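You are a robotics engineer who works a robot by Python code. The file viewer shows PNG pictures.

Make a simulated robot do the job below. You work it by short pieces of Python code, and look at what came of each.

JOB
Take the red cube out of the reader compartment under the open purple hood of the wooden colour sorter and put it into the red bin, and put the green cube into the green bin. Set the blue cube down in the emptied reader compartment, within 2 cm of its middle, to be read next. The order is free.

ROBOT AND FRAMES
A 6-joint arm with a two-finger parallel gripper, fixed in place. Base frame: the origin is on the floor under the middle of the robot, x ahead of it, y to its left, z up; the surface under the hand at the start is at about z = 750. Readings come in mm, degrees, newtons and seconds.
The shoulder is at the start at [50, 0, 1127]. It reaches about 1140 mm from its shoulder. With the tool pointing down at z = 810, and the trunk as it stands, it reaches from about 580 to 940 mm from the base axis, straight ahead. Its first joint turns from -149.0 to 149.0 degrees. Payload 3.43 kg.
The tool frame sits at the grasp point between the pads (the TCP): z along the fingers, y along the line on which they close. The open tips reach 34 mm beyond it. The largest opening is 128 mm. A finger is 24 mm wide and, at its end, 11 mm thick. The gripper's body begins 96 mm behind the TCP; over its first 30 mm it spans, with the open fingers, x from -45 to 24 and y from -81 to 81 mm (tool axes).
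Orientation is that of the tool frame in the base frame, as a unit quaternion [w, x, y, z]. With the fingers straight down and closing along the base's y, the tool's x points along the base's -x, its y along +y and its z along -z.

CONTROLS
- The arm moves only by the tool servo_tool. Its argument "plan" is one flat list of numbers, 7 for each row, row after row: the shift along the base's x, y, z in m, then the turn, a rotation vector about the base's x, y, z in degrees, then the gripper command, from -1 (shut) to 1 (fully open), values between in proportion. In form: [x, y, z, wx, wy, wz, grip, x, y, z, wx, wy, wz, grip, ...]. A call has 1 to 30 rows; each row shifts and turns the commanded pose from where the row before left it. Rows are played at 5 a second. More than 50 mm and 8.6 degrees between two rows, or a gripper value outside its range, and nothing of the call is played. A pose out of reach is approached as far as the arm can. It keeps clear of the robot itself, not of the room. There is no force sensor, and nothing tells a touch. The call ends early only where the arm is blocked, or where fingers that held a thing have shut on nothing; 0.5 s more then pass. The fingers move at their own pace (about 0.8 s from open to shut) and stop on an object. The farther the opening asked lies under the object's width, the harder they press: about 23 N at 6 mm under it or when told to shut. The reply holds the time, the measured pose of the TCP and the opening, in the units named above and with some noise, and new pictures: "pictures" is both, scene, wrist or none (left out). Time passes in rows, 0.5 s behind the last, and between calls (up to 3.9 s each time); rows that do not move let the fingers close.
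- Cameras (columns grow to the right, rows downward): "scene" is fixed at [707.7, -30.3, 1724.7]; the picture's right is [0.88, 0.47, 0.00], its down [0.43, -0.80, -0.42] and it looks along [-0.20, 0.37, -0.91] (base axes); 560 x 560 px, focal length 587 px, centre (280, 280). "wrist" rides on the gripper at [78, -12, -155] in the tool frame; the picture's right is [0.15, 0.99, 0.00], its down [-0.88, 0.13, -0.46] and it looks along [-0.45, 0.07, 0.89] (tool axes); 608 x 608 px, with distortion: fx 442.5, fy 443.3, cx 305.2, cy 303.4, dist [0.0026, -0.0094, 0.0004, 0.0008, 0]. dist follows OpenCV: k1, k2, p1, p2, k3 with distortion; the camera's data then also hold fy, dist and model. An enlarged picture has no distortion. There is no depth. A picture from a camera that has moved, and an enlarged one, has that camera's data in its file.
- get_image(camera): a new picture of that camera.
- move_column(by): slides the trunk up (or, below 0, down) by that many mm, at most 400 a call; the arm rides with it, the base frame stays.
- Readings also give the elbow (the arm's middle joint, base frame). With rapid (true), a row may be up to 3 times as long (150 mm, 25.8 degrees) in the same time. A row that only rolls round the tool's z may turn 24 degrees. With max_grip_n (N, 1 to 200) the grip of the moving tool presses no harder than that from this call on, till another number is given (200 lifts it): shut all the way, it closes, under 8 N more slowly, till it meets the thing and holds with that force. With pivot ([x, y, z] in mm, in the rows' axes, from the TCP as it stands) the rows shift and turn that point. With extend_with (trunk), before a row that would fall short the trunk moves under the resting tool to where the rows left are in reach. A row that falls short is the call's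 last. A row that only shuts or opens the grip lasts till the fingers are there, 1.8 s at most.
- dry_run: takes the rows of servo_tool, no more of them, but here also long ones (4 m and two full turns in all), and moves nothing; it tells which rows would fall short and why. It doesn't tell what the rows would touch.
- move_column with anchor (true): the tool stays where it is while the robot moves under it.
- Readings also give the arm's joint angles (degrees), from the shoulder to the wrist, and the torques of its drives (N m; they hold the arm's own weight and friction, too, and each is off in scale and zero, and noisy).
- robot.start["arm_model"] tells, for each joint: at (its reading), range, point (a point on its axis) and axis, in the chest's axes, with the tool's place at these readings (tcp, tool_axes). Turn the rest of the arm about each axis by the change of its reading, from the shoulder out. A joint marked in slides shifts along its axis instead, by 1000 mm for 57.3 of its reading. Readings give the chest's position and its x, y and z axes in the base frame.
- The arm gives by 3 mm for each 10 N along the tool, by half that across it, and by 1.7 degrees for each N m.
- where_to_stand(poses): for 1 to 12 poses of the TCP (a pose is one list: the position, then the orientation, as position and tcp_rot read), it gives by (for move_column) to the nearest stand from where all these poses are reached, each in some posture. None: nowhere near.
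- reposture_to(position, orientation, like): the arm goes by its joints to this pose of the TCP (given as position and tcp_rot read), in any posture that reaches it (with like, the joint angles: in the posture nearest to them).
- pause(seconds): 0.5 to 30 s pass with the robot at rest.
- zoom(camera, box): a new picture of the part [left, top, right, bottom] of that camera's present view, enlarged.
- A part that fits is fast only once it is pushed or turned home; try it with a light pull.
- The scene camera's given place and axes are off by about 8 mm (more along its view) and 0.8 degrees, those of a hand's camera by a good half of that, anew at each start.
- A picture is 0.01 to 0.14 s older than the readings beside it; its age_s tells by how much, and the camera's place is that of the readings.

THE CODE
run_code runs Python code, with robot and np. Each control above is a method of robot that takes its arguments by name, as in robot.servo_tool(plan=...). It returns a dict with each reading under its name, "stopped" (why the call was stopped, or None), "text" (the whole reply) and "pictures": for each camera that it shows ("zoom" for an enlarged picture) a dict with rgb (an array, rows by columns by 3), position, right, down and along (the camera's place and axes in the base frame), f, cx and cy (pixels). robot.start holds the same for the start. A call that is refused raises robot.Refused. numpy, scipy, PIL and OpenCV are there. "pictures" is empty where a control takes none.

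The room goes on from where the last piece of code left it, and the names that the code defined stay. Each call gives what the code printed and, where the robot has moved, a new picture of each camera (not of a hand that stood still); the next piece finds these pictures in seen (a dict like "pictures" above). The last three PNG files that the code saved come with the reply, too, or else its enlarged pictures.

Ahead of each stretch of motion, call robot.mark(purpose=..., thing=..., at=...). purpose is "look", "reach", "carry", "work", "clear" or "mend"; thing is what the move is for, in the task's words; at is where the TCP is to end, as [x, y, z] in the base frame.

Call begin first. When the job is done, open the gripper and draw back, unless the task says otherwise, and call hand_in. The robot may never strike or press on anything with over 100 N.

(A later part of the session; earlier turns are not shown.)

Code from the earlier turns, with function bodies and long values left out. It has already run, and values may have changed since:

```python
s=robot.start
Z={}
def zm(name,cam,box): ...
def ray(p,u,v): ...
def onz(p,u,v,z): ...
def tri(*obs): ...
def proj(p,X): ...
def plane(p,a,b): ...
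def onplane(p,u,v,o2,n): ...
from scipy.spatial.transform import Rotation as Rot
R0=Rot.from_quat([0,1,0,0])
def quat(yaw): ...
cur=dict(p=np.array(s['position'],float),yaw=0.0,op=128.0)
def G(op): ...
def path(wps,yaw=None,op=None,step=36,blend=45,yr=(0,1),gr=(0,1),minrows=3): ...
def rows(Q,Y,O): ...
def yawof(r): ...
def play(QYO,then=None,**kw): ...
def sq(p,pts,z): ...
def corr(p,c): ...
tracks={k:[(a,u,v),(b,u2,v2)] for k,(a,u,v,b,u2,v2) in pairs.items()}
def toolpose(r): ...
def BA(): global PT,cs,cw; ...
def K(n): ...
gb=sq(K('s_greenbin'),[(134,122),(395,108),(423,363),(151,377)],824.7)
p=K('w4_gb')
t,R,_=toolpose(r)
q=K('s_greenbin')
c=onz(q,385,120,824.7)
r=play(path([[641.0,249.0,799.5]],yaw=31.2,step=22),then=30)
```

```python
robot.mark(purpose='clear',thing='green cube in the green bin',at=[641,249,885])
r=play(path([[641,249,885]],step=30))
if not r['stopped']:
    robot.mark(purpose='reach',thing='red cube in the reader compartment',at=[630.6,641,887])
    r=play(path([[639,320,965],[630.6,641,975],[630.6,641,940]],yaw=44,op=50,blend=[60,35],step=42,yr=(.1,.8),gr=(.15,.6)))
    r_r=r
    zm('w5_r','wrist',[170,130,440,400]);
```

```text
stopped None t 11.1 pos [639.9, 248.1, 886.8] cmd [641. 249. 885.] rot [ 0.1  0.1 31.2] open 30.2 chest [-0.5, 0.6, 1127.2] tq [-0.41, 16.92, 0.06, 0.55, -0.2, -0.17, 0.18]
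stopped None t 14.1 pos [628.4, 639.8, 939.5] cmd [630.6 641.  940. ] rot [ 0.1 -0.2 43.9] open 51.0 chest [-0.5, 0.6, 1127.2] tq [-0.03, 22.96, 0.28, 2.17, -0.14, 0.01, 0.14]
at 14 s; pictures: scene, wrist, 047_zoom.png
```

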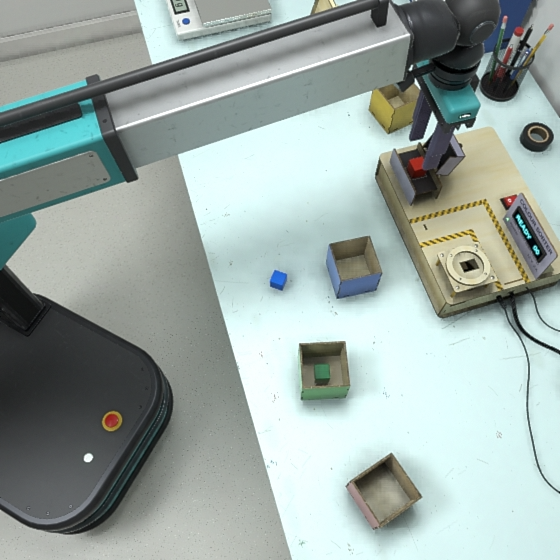

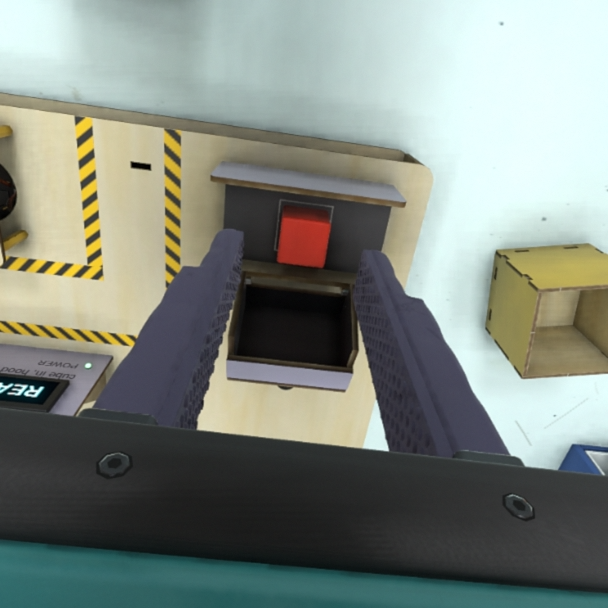

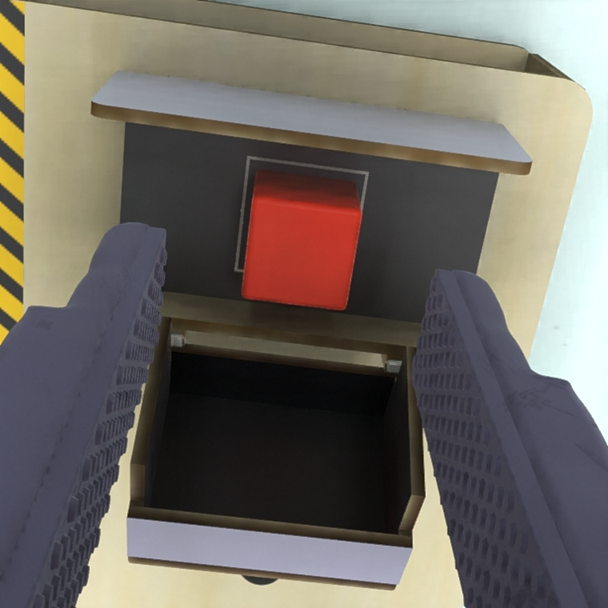

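```python
tracks['r1'].append(('w5_r',362,210));tracks['r2'].append(('w5_r',347,311));tracks['r4'].append(('w5_r',251,200))
tracks['r3']=[('w5_r',241,299),('s_reader',296,293)]
tracks['q1']=[('w5_r',247,156),('s_reader',204,367)]
tracks['q2']=[('w5_r',235,271),('s_reader',290,343)]
tracks['hinge'].append(('w5_r',394,366))
tracks['hinge2']=[('w5_r',177,340),('s_reader',362,338)]
tracks['hood1']=[('w5_r',128,559),('s_reader',505,231)]
tracks['hood2']=[('w5_r',400,584),('s_reader',422,77)]
tracks['hood3']=[('w5_r',412,547),('s_reader',381,75)]
tracks['hood4']=[('w5_r',163,318),('s_reader',338,329)]
tracks['gb1']=[('w4_gb',153,48),('s_greenbin',151,377)]
tracks['gb2']=[('w4_gb',529,107),('s_greenbin',134,122)]
BA()
t,R,_=toolpose(r)
print(Z['w5_r']['position'],t+R.apply([78,-12,-155]))
rc=np.mean([PT['r%d'%i] for i in(1,2,3,4)],0);print('red',rc)
for k in PT:
    if k[0] in 'rqh' or k.startswith(('gb','spot')): print(k,PT[k],R.inv().apply(PT[k]-rc))
p=K('w5_r')
sq(p,[(251,200),(362,210),(347,311),(241,299)],rc[2])
fz=rc[2]-24.6
for n,uv in dict(q1=(247,156),q2=(235,271),q4=(369,172),fb1=(166,291),fb2=(420,323)).items():
    X=onz(p,*uv,fz);print(n,X,R.inv().apply(X-rc))
for n,uv in dict(w1=(125,121),w2=(498,171)).items():
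    X=onz(p,*uv,rc[2]-3.5);print(n,X,R.inv().apply(X-rc))
```

```text
rms 0.5404280486038764 [2.26, -0.62, 3.73, 0.17, 0.14, 0.21, -0.89, -0.43, 6.02, -0.31, 0.65, -0.14, 11.67, 1.07]
[ 582.2  577.7 1094.6] [ 580.1  576.5 1094.1]
red [631.4 642.8 870.9]
spot [468.5 423.3 751.2] [270.  -45.2 118.5]
spot2 [513.8 385.2 751.1] [ 263.9 -104.1  118.6]
spot3 [523.6 417.6 751.1] [234.4 -87.6 118.7]
spot4 [603.1 374.1 751.2] [ 207.3 -174.   118.7]
r1 [613.8 643.1 870.7] [12.4 12.4  0.2]
r2 [631.6 660.2 870.8] [-12.2  12.4   0.2]
r4 [631.3 625.1 871.1] [ 12.3 -12.6  -0.3]
hinge [631.8 682.3 864. ] [-27.7  28.2   7. ]
spot5 [473.3 357.8 751.2] [312.  -95.8 118.3]
r3 [648.8 642.7 871. ] [-12.6 -12.1  -0. ]
q1 [631.6 621.8 845.8] [ 14.5 -15.3  25.1]
q2 [652.6 643.  846.2] [-15.4 -14.5  24.7]
hinge2 [672.7 645.3 859.2] [-31.5 -26.8  11.9]
hood1 [698.9 666.3 906.1] [-65.1 -29.8 -34.9]
hood2 [655.2 712.1 903.5] [-65.4  33.5 -32.3]
hood3 [644.2 699.5 911.6] [-48.8  32.  -40.5]
hood4 [665.7 634.6 873.1] [-19.1 -29.7  -2.1]
gb1 [628.9 198.2 818.1] [ 310.3 -318.6   51.3]
gb2 [590.  262.8 818. ] [ 293.5 -245.1   51.5]
centre [631.5 642.9 870.9] sides [24.1 25.1 24.9 25.3] yaw -43.9
q1 [631.4 621.6 846.3] [ 14.7 -15.3  24.5]
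q2 [652.7 643.1 846.3] [-15.4 -14.6  24.7]
q4 [610.  643.  846.3] [15.3 15.  24.5]
fb1 [670.4 636.4 846.3] [-23.6 -31.7  24.7]
fb2 [622.9 684.4 846.3] [-22.7  35.9  24.7]
w1 [643.8 595.6 867.4] [ 23.8 -42.6   3.4]
w2 [584.5 655.  867.4] [25.3 41.3  3.4]
at 14 s; pictures: none, as the robot has not moved
```

```python
robot.mark(purpose='reach',thing='red cube in the reader compartment',at=[631.2,642.6,886])
r=play(path([[631.2,642.6,886]],yaw=45,step=20),then=0)
r_rg=r
zm('w6_r','wrist',[170,130,440,400]);
```

```text
stopped None t 16.7 pos [630.9, 643.3, 886.6] cmd [631.2 642.6 886. ] rot [ 0.1 -0.1 45. ] open 24.0 chest [-0.5, 0.6, 1127.2] tq [-0.16, 23.02, -0.08, 0.97, -0.21, -0.13, 0.13]
at 17 s; pictures: scene, wrist, 050_zoom.png
```

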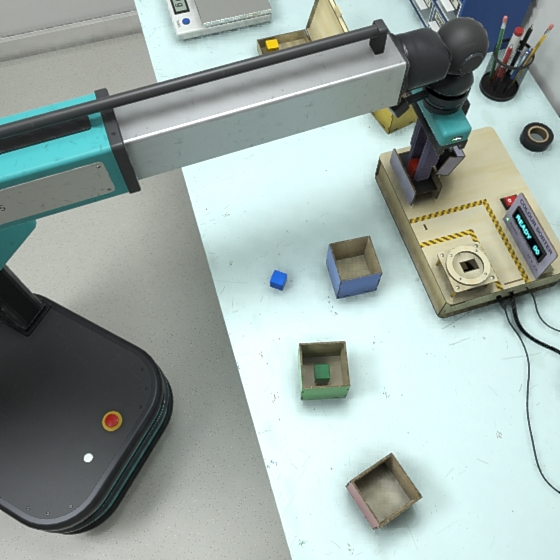

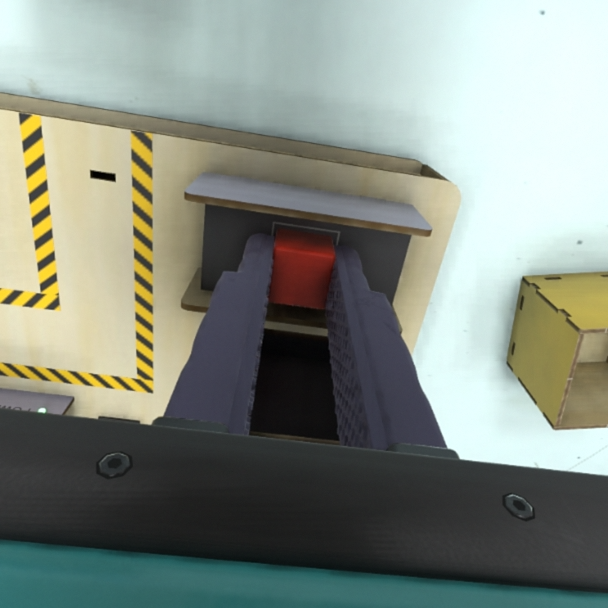

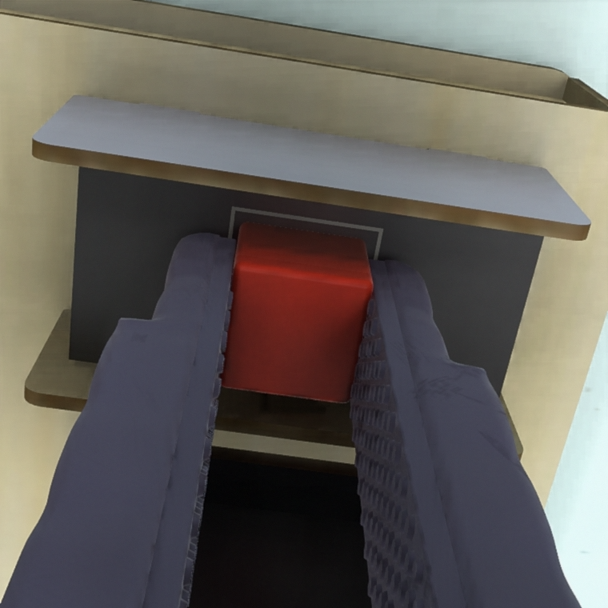

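```python
q=K('s_redbin');b1=onz(q,57,260,751);b2=onz(q,217,503,751)
zs=np.arange(805,840,.5);e=[np.linalg.norm((onz(q,85,229,z)-b1)[:2])+np.linalg.norm((onz(q,256,491,z)-b2)[:2]) for z in zs]
zr=zs[np.argmin(e)];print('rim',zr)
rb=sq(q,[(317,68),(492,320),(256,491),(85,229)],zr)
robot.mark(purpose='carry',thing='red cube into the red bin',at=[float(rb[0]),float(rb[1]),800])
r=play(path([[631.2,642.6,985],[rb[0],rb[1],945],[rb[0],rb[1],882]],yaw=60.3,blend=[45,55],step=42,yr=(.25,.85)))
r_rb=r
zm('w7_rb','wrist',[170,130,440,400]);
```

```text
rim 822.0
centre [803.8 123.6 822. ] sides [75.6 74.6 75.6 74.5] yaw -29.6
stopped None t 20.9 pos [804.7, 123.4, 880.4] cmd [803.8 123.6 882. ] rot [-0.2  0.4 60.3] open 24.0 chest [-0.4, 0.5, 1127.2] tq [-0.45, 20.33, -0.06, 0.35, -0.2, 0.01, 0.19]
at 21 s; pictures: scene, wrist, 053_zoom.png
```

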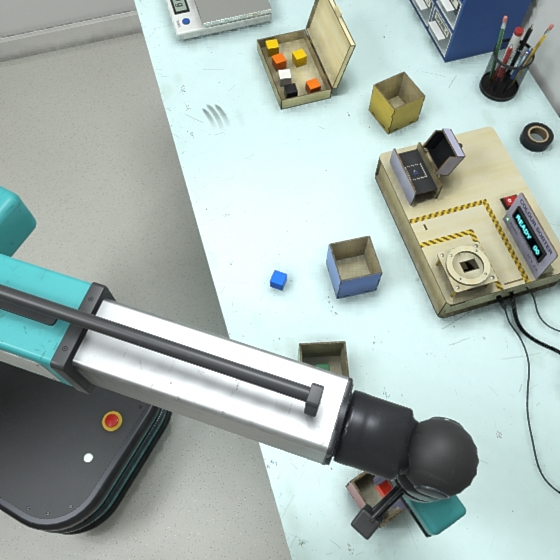

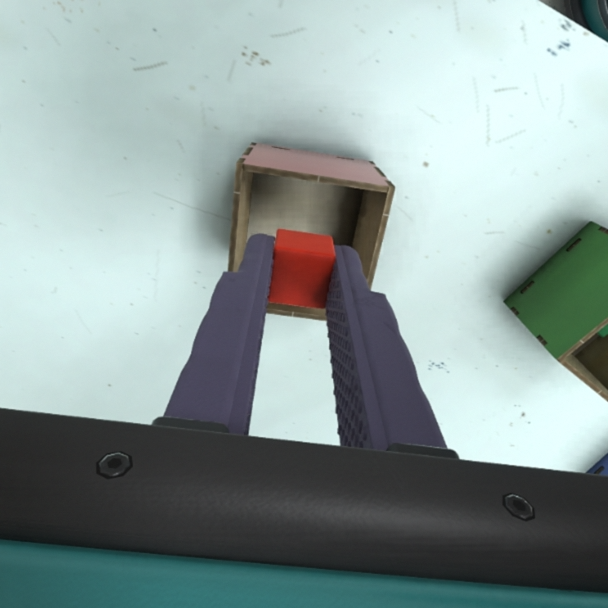

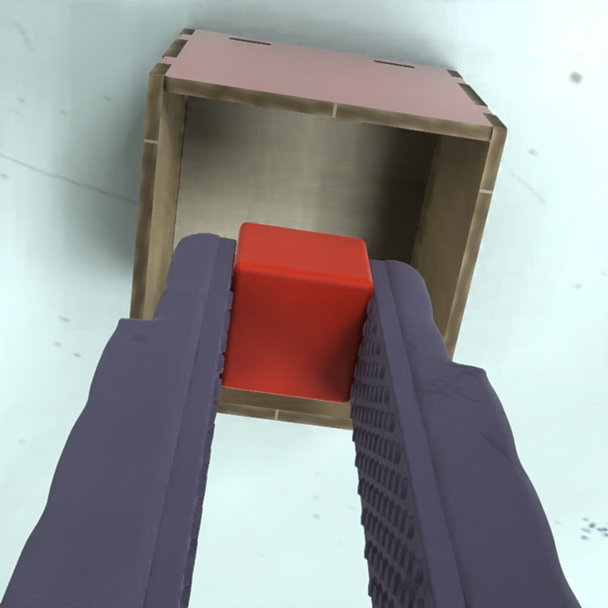

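```python
def cam2tool(p):
    Rc=np.stack([p['right'],p['down'],p['along']],1)
    p0=s['pictures']['wrist'];M=R0.inv().as_matrix()@np.stack([p0['right'],p0['down'],p0['along']],1)
    R=Rot.from_matrix(Rc@M.T);return np.array(p['position'])-R.apply([77.8,-11.7,-155]),R
for nm,a,b in (('w4_gb',(153,48),(529,107)),('w7_rb',(149,73),(507,128))):
    t,R=cam2tool(Z[nm]);p=K(nm);print(nm,t)
    for z in (818,821,824):
        A=onz(p,*a,z);B=onz(p,*b,z);d=(B-A)/np.linalg.norm(B-A);c=(A+B)/2+np.array([d[1],-d[0],0])*37.8
        print(z,c,'w',round(np.linalg.norm(B-A),1),'yaw',round(np.degrees(np.arctan2(-d[0],d[1])),1),R.inv().apply(c-t))
print(tri((K('w7_rb'),149,73),(K('s_redbin'),256,491)),tri((K('w7_rb'),507,128),(K('s_redbin'),85,229)))
q=K('s_redbin');c=onz(q,481,315,822)
for z in(752,756,760):print(z,proj(q,[c[0],c[1],z]))
zm('s_reader2','scene',[375,115,475,215]);
```

```text
w4_gb [640.7 248.1 879.1]
818 [641.7 250.4 818. ] w 75.9 yaw 31.3 [-2.1  1.3 61.1]
821 [641.4 249.9 821. ] w 74.8 yaw 31.3 [-1.6  1.1 58.1]
824 [641.  249.4 824. ] w 73.7 yaw 31.3 [-1.   0.9 55.1]
w7_rb [802.7 123.  883. ]
818 [802.8 126.6 818. ] w 76.5 yaw 60.4 [-3.5  1.7 65. ]
821 [802.7 126.1 821. ] w 75.5 yaw 60.4 [-3.   1.5 62. ]
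824 [802.6 125.5 824. ] w 74.4 yaw 60.4 [-2.4  1.3 59. ]
(array([819.7,  75.2, 805.1]), array([1.1, 1.1])) (array([752.5, 107.6, 834.6]), array([0.5, 0.5]))
752 [426.  338.7]
756 [429.  337.4]
760 [431.9 336.2]
at 21 s; pictures: 055_zoom.png
```

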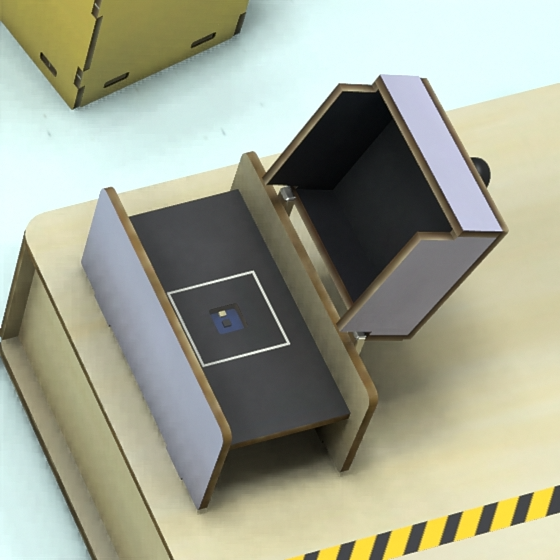

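```python
robot.mark(purpose='carry',thing='red cube into the red bin',at=[802.9,125.6,799.5])
r=play(path([[802.9,125.6,799.5]],yaw=60.4,step=22),then=30)
```

```text
stopped None t 23.0 pos [802.8, 125.9, 798.7] cmd [802.9 125.6 799.5] rot [-0.1 -0.1 60.7] open 28.0 chest [-0.5, 0.5, 1127.2] tq [-0.25, 20.74, 0.07, -2.66, -0.23, -0.18, 0.14]
at 23 s; pictures: scene, wrist
```

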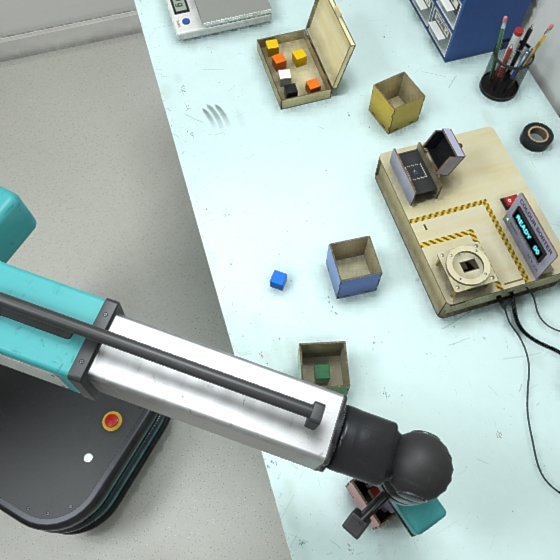

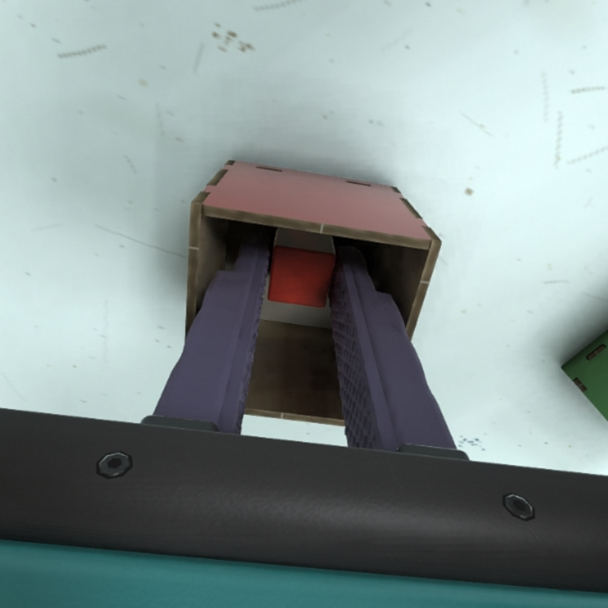

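```python
bc1=sq(K('w3_b'),[(86,212),(398,271),(385,515),(93,459)],775.3)
bc2=sq(K('w2_b'),[(165,231),(405,278),(389,483),(158,437)],775.3)
bc=np.mean([PT['b%d'%i] for i in(1,2,3,4)],0);print(bc)
assert np.linalg.norm(bc1-bc)<4
bc=(bc+bc1+bc2)/3
robot.mark(purpose='clear',thing='red cube in the red bin',at=[802.9,125.6,880])
r=play(path([[802.9,125.6,880]],step=30))
if not r['stopped']:
    robot.mark(purpose='reach',thing='blue cube',at=[float(bc[0]),float(bc[1]),790.5])
    r=play(path([[760,160,915],[bc[0],bc[1],905],[bc[0],bc[1],790.5]],yaw=6.5,op=56,blend=[40,65],step=38,yr=(.05,.75),gr=(.2,.6)),then=None)
```

```text
centre [493.4 369.3 775.3] sides [24.5 24.8 25.  24.6] yaw 6.4
centre [495.5 370.1 775.3] sides [24.7 24.7 25.  24.9] yaw 6.7
[495.6 370.  775.1]
stopped None t 24.6 pos [803.5, 124.6, 880.0] cmd [802.9 125.6 880. ] rot [-0.2 -0.2 60.7] open 31.2 chest [-0.5, 0.5, 1127.2] tq [-0.07, 20.74, 0.03, 0.56, -0.26, -0.2, 0.18]
stopped None t 28.1 pos [495.8, 370.9, 789.0] cmd [494.9 369.8 790.5] rot [-0.2  0.   6.5] open 56.9 chest [-0.5, 0.5, 1127.2] tq [-0.3, 15.36, 0.31, -4.43, -0.15, 0.03, 0.14]
at 28 s; pictures: scene, wrist
```

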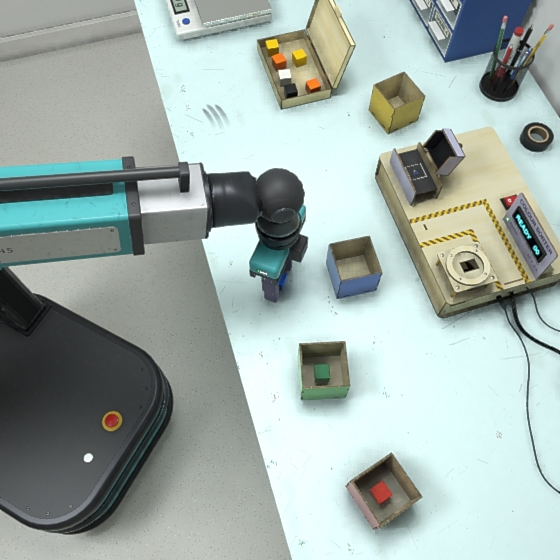

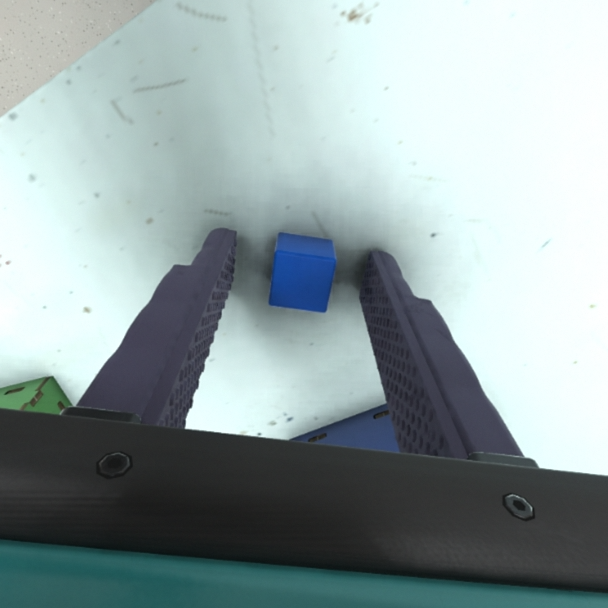

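```python
r=robot.servo_tool(plan=[0,0,0,0,0,0,-1]);cur['op']=0;print(r['opening'],r['position'],r['stopped']);r_bg=r
if 21<r['opening']<27:
    robot.mark(purpose='carry',thing='blue cube into the reader compartment',at=[631,642.6,886])
    r=play(path([[bc[0],bc[1],945],[630.8,642.4,980],[630.8,642.4,932]],yaw=45,blend=[85,38],step=38,yr=(.2,.8)))
    zm('w8_r','wrist',[170,130,440,400]);
```

```text
24.3 [495.7, 370.5, 788.6] None
stopped None t 32.8 pos [631.4, 640.9, 929.3] cmd [630.8 642.4 932. ] rot [ 0.   0.  45.3] open 24.3 chest [-0.5, 0.6, 1127.2] tq [-0.12, 23.45, 0.06, 2.71, -0.22, -0.2, 0.15]
at 33 s; pictures: scene, wrist, 063_zoom.png
```

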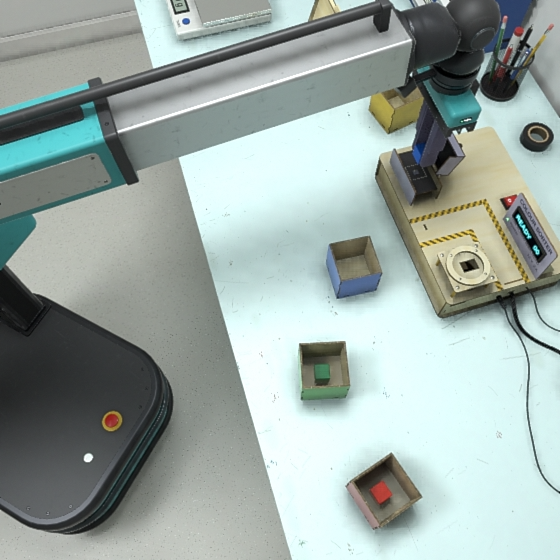

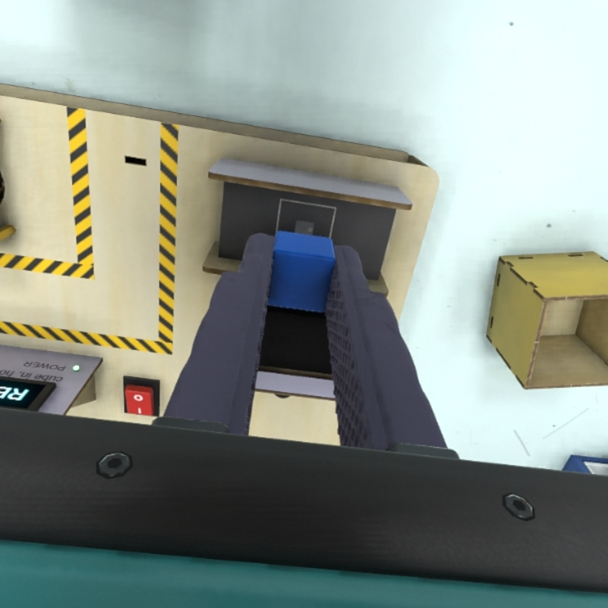

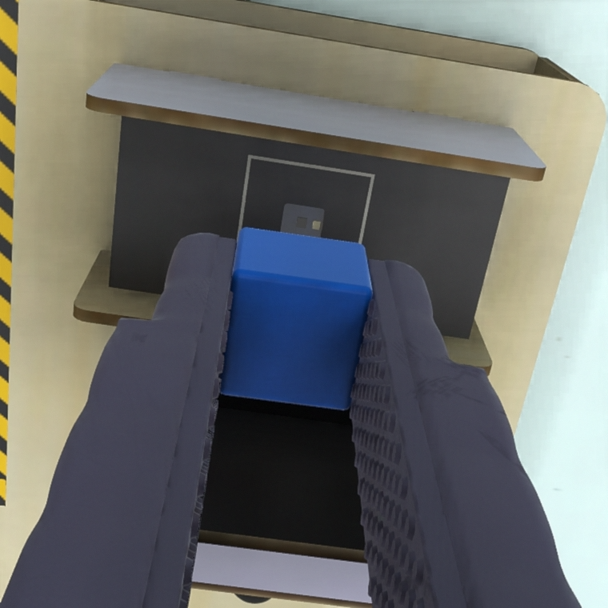

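```python
p=K('w8_r');print(onz(p,248,155,846.3),onz(p,375,175,846.3),cam2tool(Z['w8_r'])[0])
robot.mark(purpose='carry',thing='blue cube into the reader compartment',at=[631.0,642.6,884.7])
r=play(path([[631.0,642.6,884.7]],yaw=45,step=17),then=44)
```

```text
[630.6 621.2 846.3] [609.1 642.7 846.3] [631.5 642.2 930.3]
stopped None t 34.8 pos [630.5, 642.1, 882.9] cmd [631.  642.6 884.7] rot [ 0.   0.1 45.3] open 44.1 chest [-0.5, 0.6, 1127.2] tq [-0.02, 22.78, 0.0, 0.76, -0.19, -0.07, 0.15]
at 35 s; pictures: scene, wrist
```

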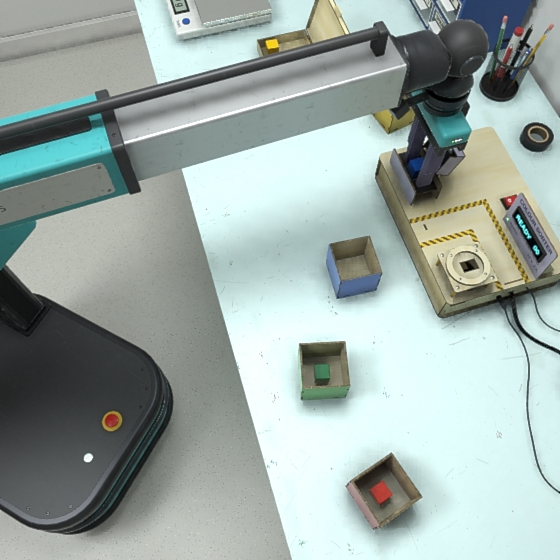

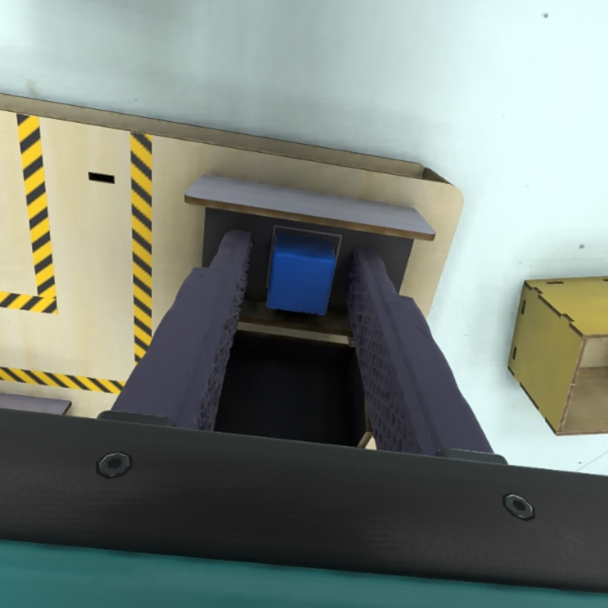

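```python
robot.mark(purpose='clear',thing='blue cube in the reader compartment',at=[560,570,1030])
r=play(path([[631,642.6,990],[560,570,1030]],op=128,blend=[45],step=34,gr=(.45,.95)))
zm('s_end','scene',[375,115,475,215]);zm('s_end2','scene',[250,325,460,535]);zm('s_end3','scene',[350,110,560,320]);
```

```text
stopped None t 36.9 pos [561.8, 569.1, 1030.5] cmd [ 560.  570. 1030.] rot [ 0.2 -0.4 45.3] open 128.1 chest [-0.5, 0.6, 1127.2] tq [0.21, 20.75, 0.11, 6.48, -0.21, -0.19, 0.11]
at 37 s; pictures: scene, wrist, 068_zoom.png, 069_zoom.png, 070_zoom.png
```

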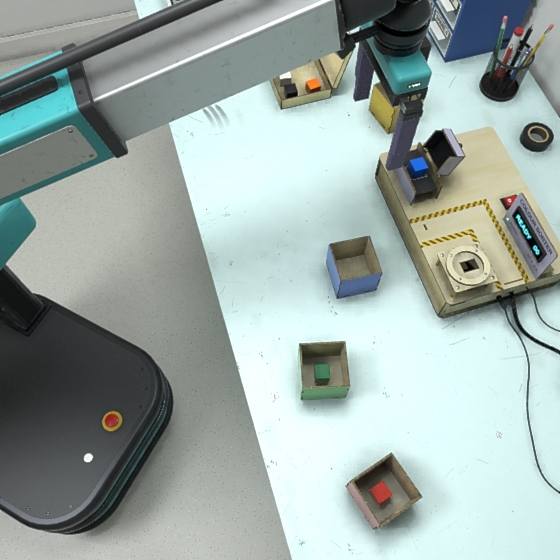

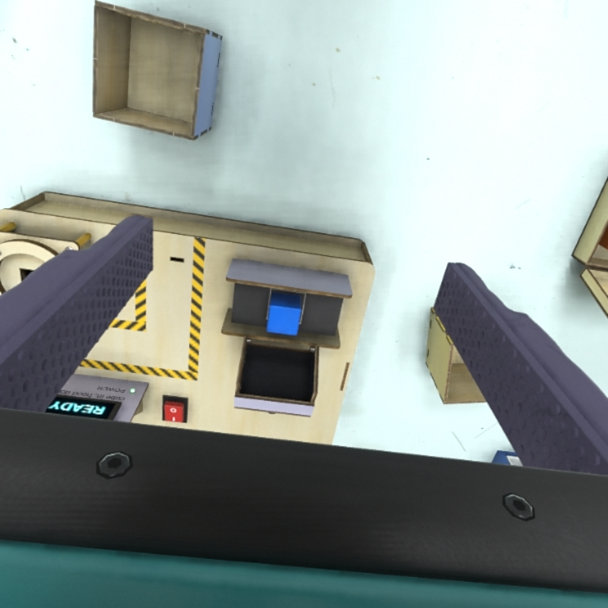

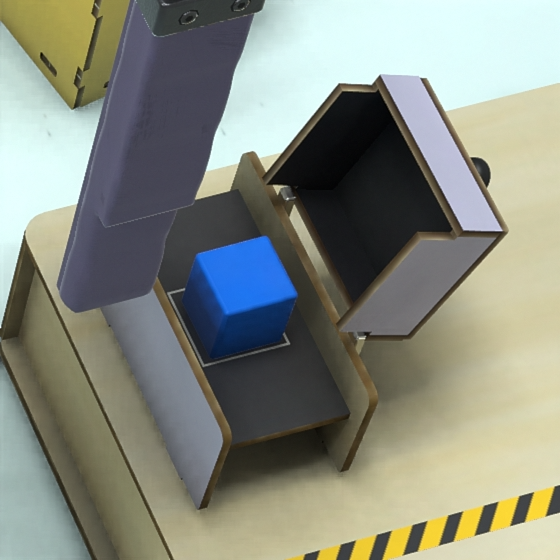

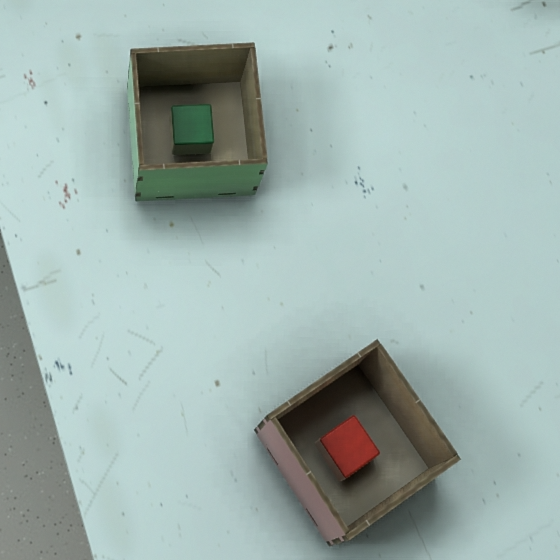

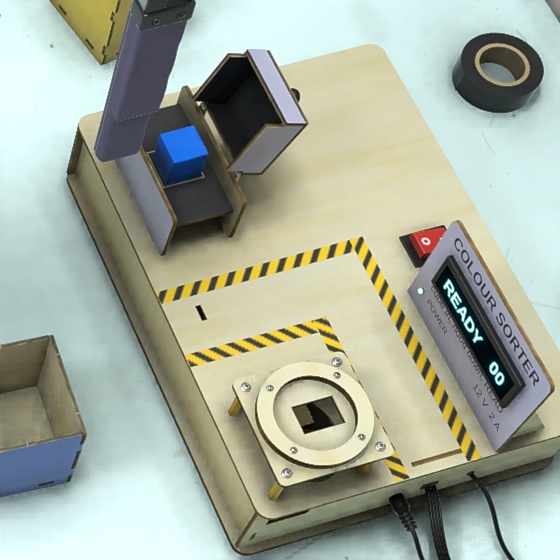

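Request:
hand_in()

```text
Handed in.
```

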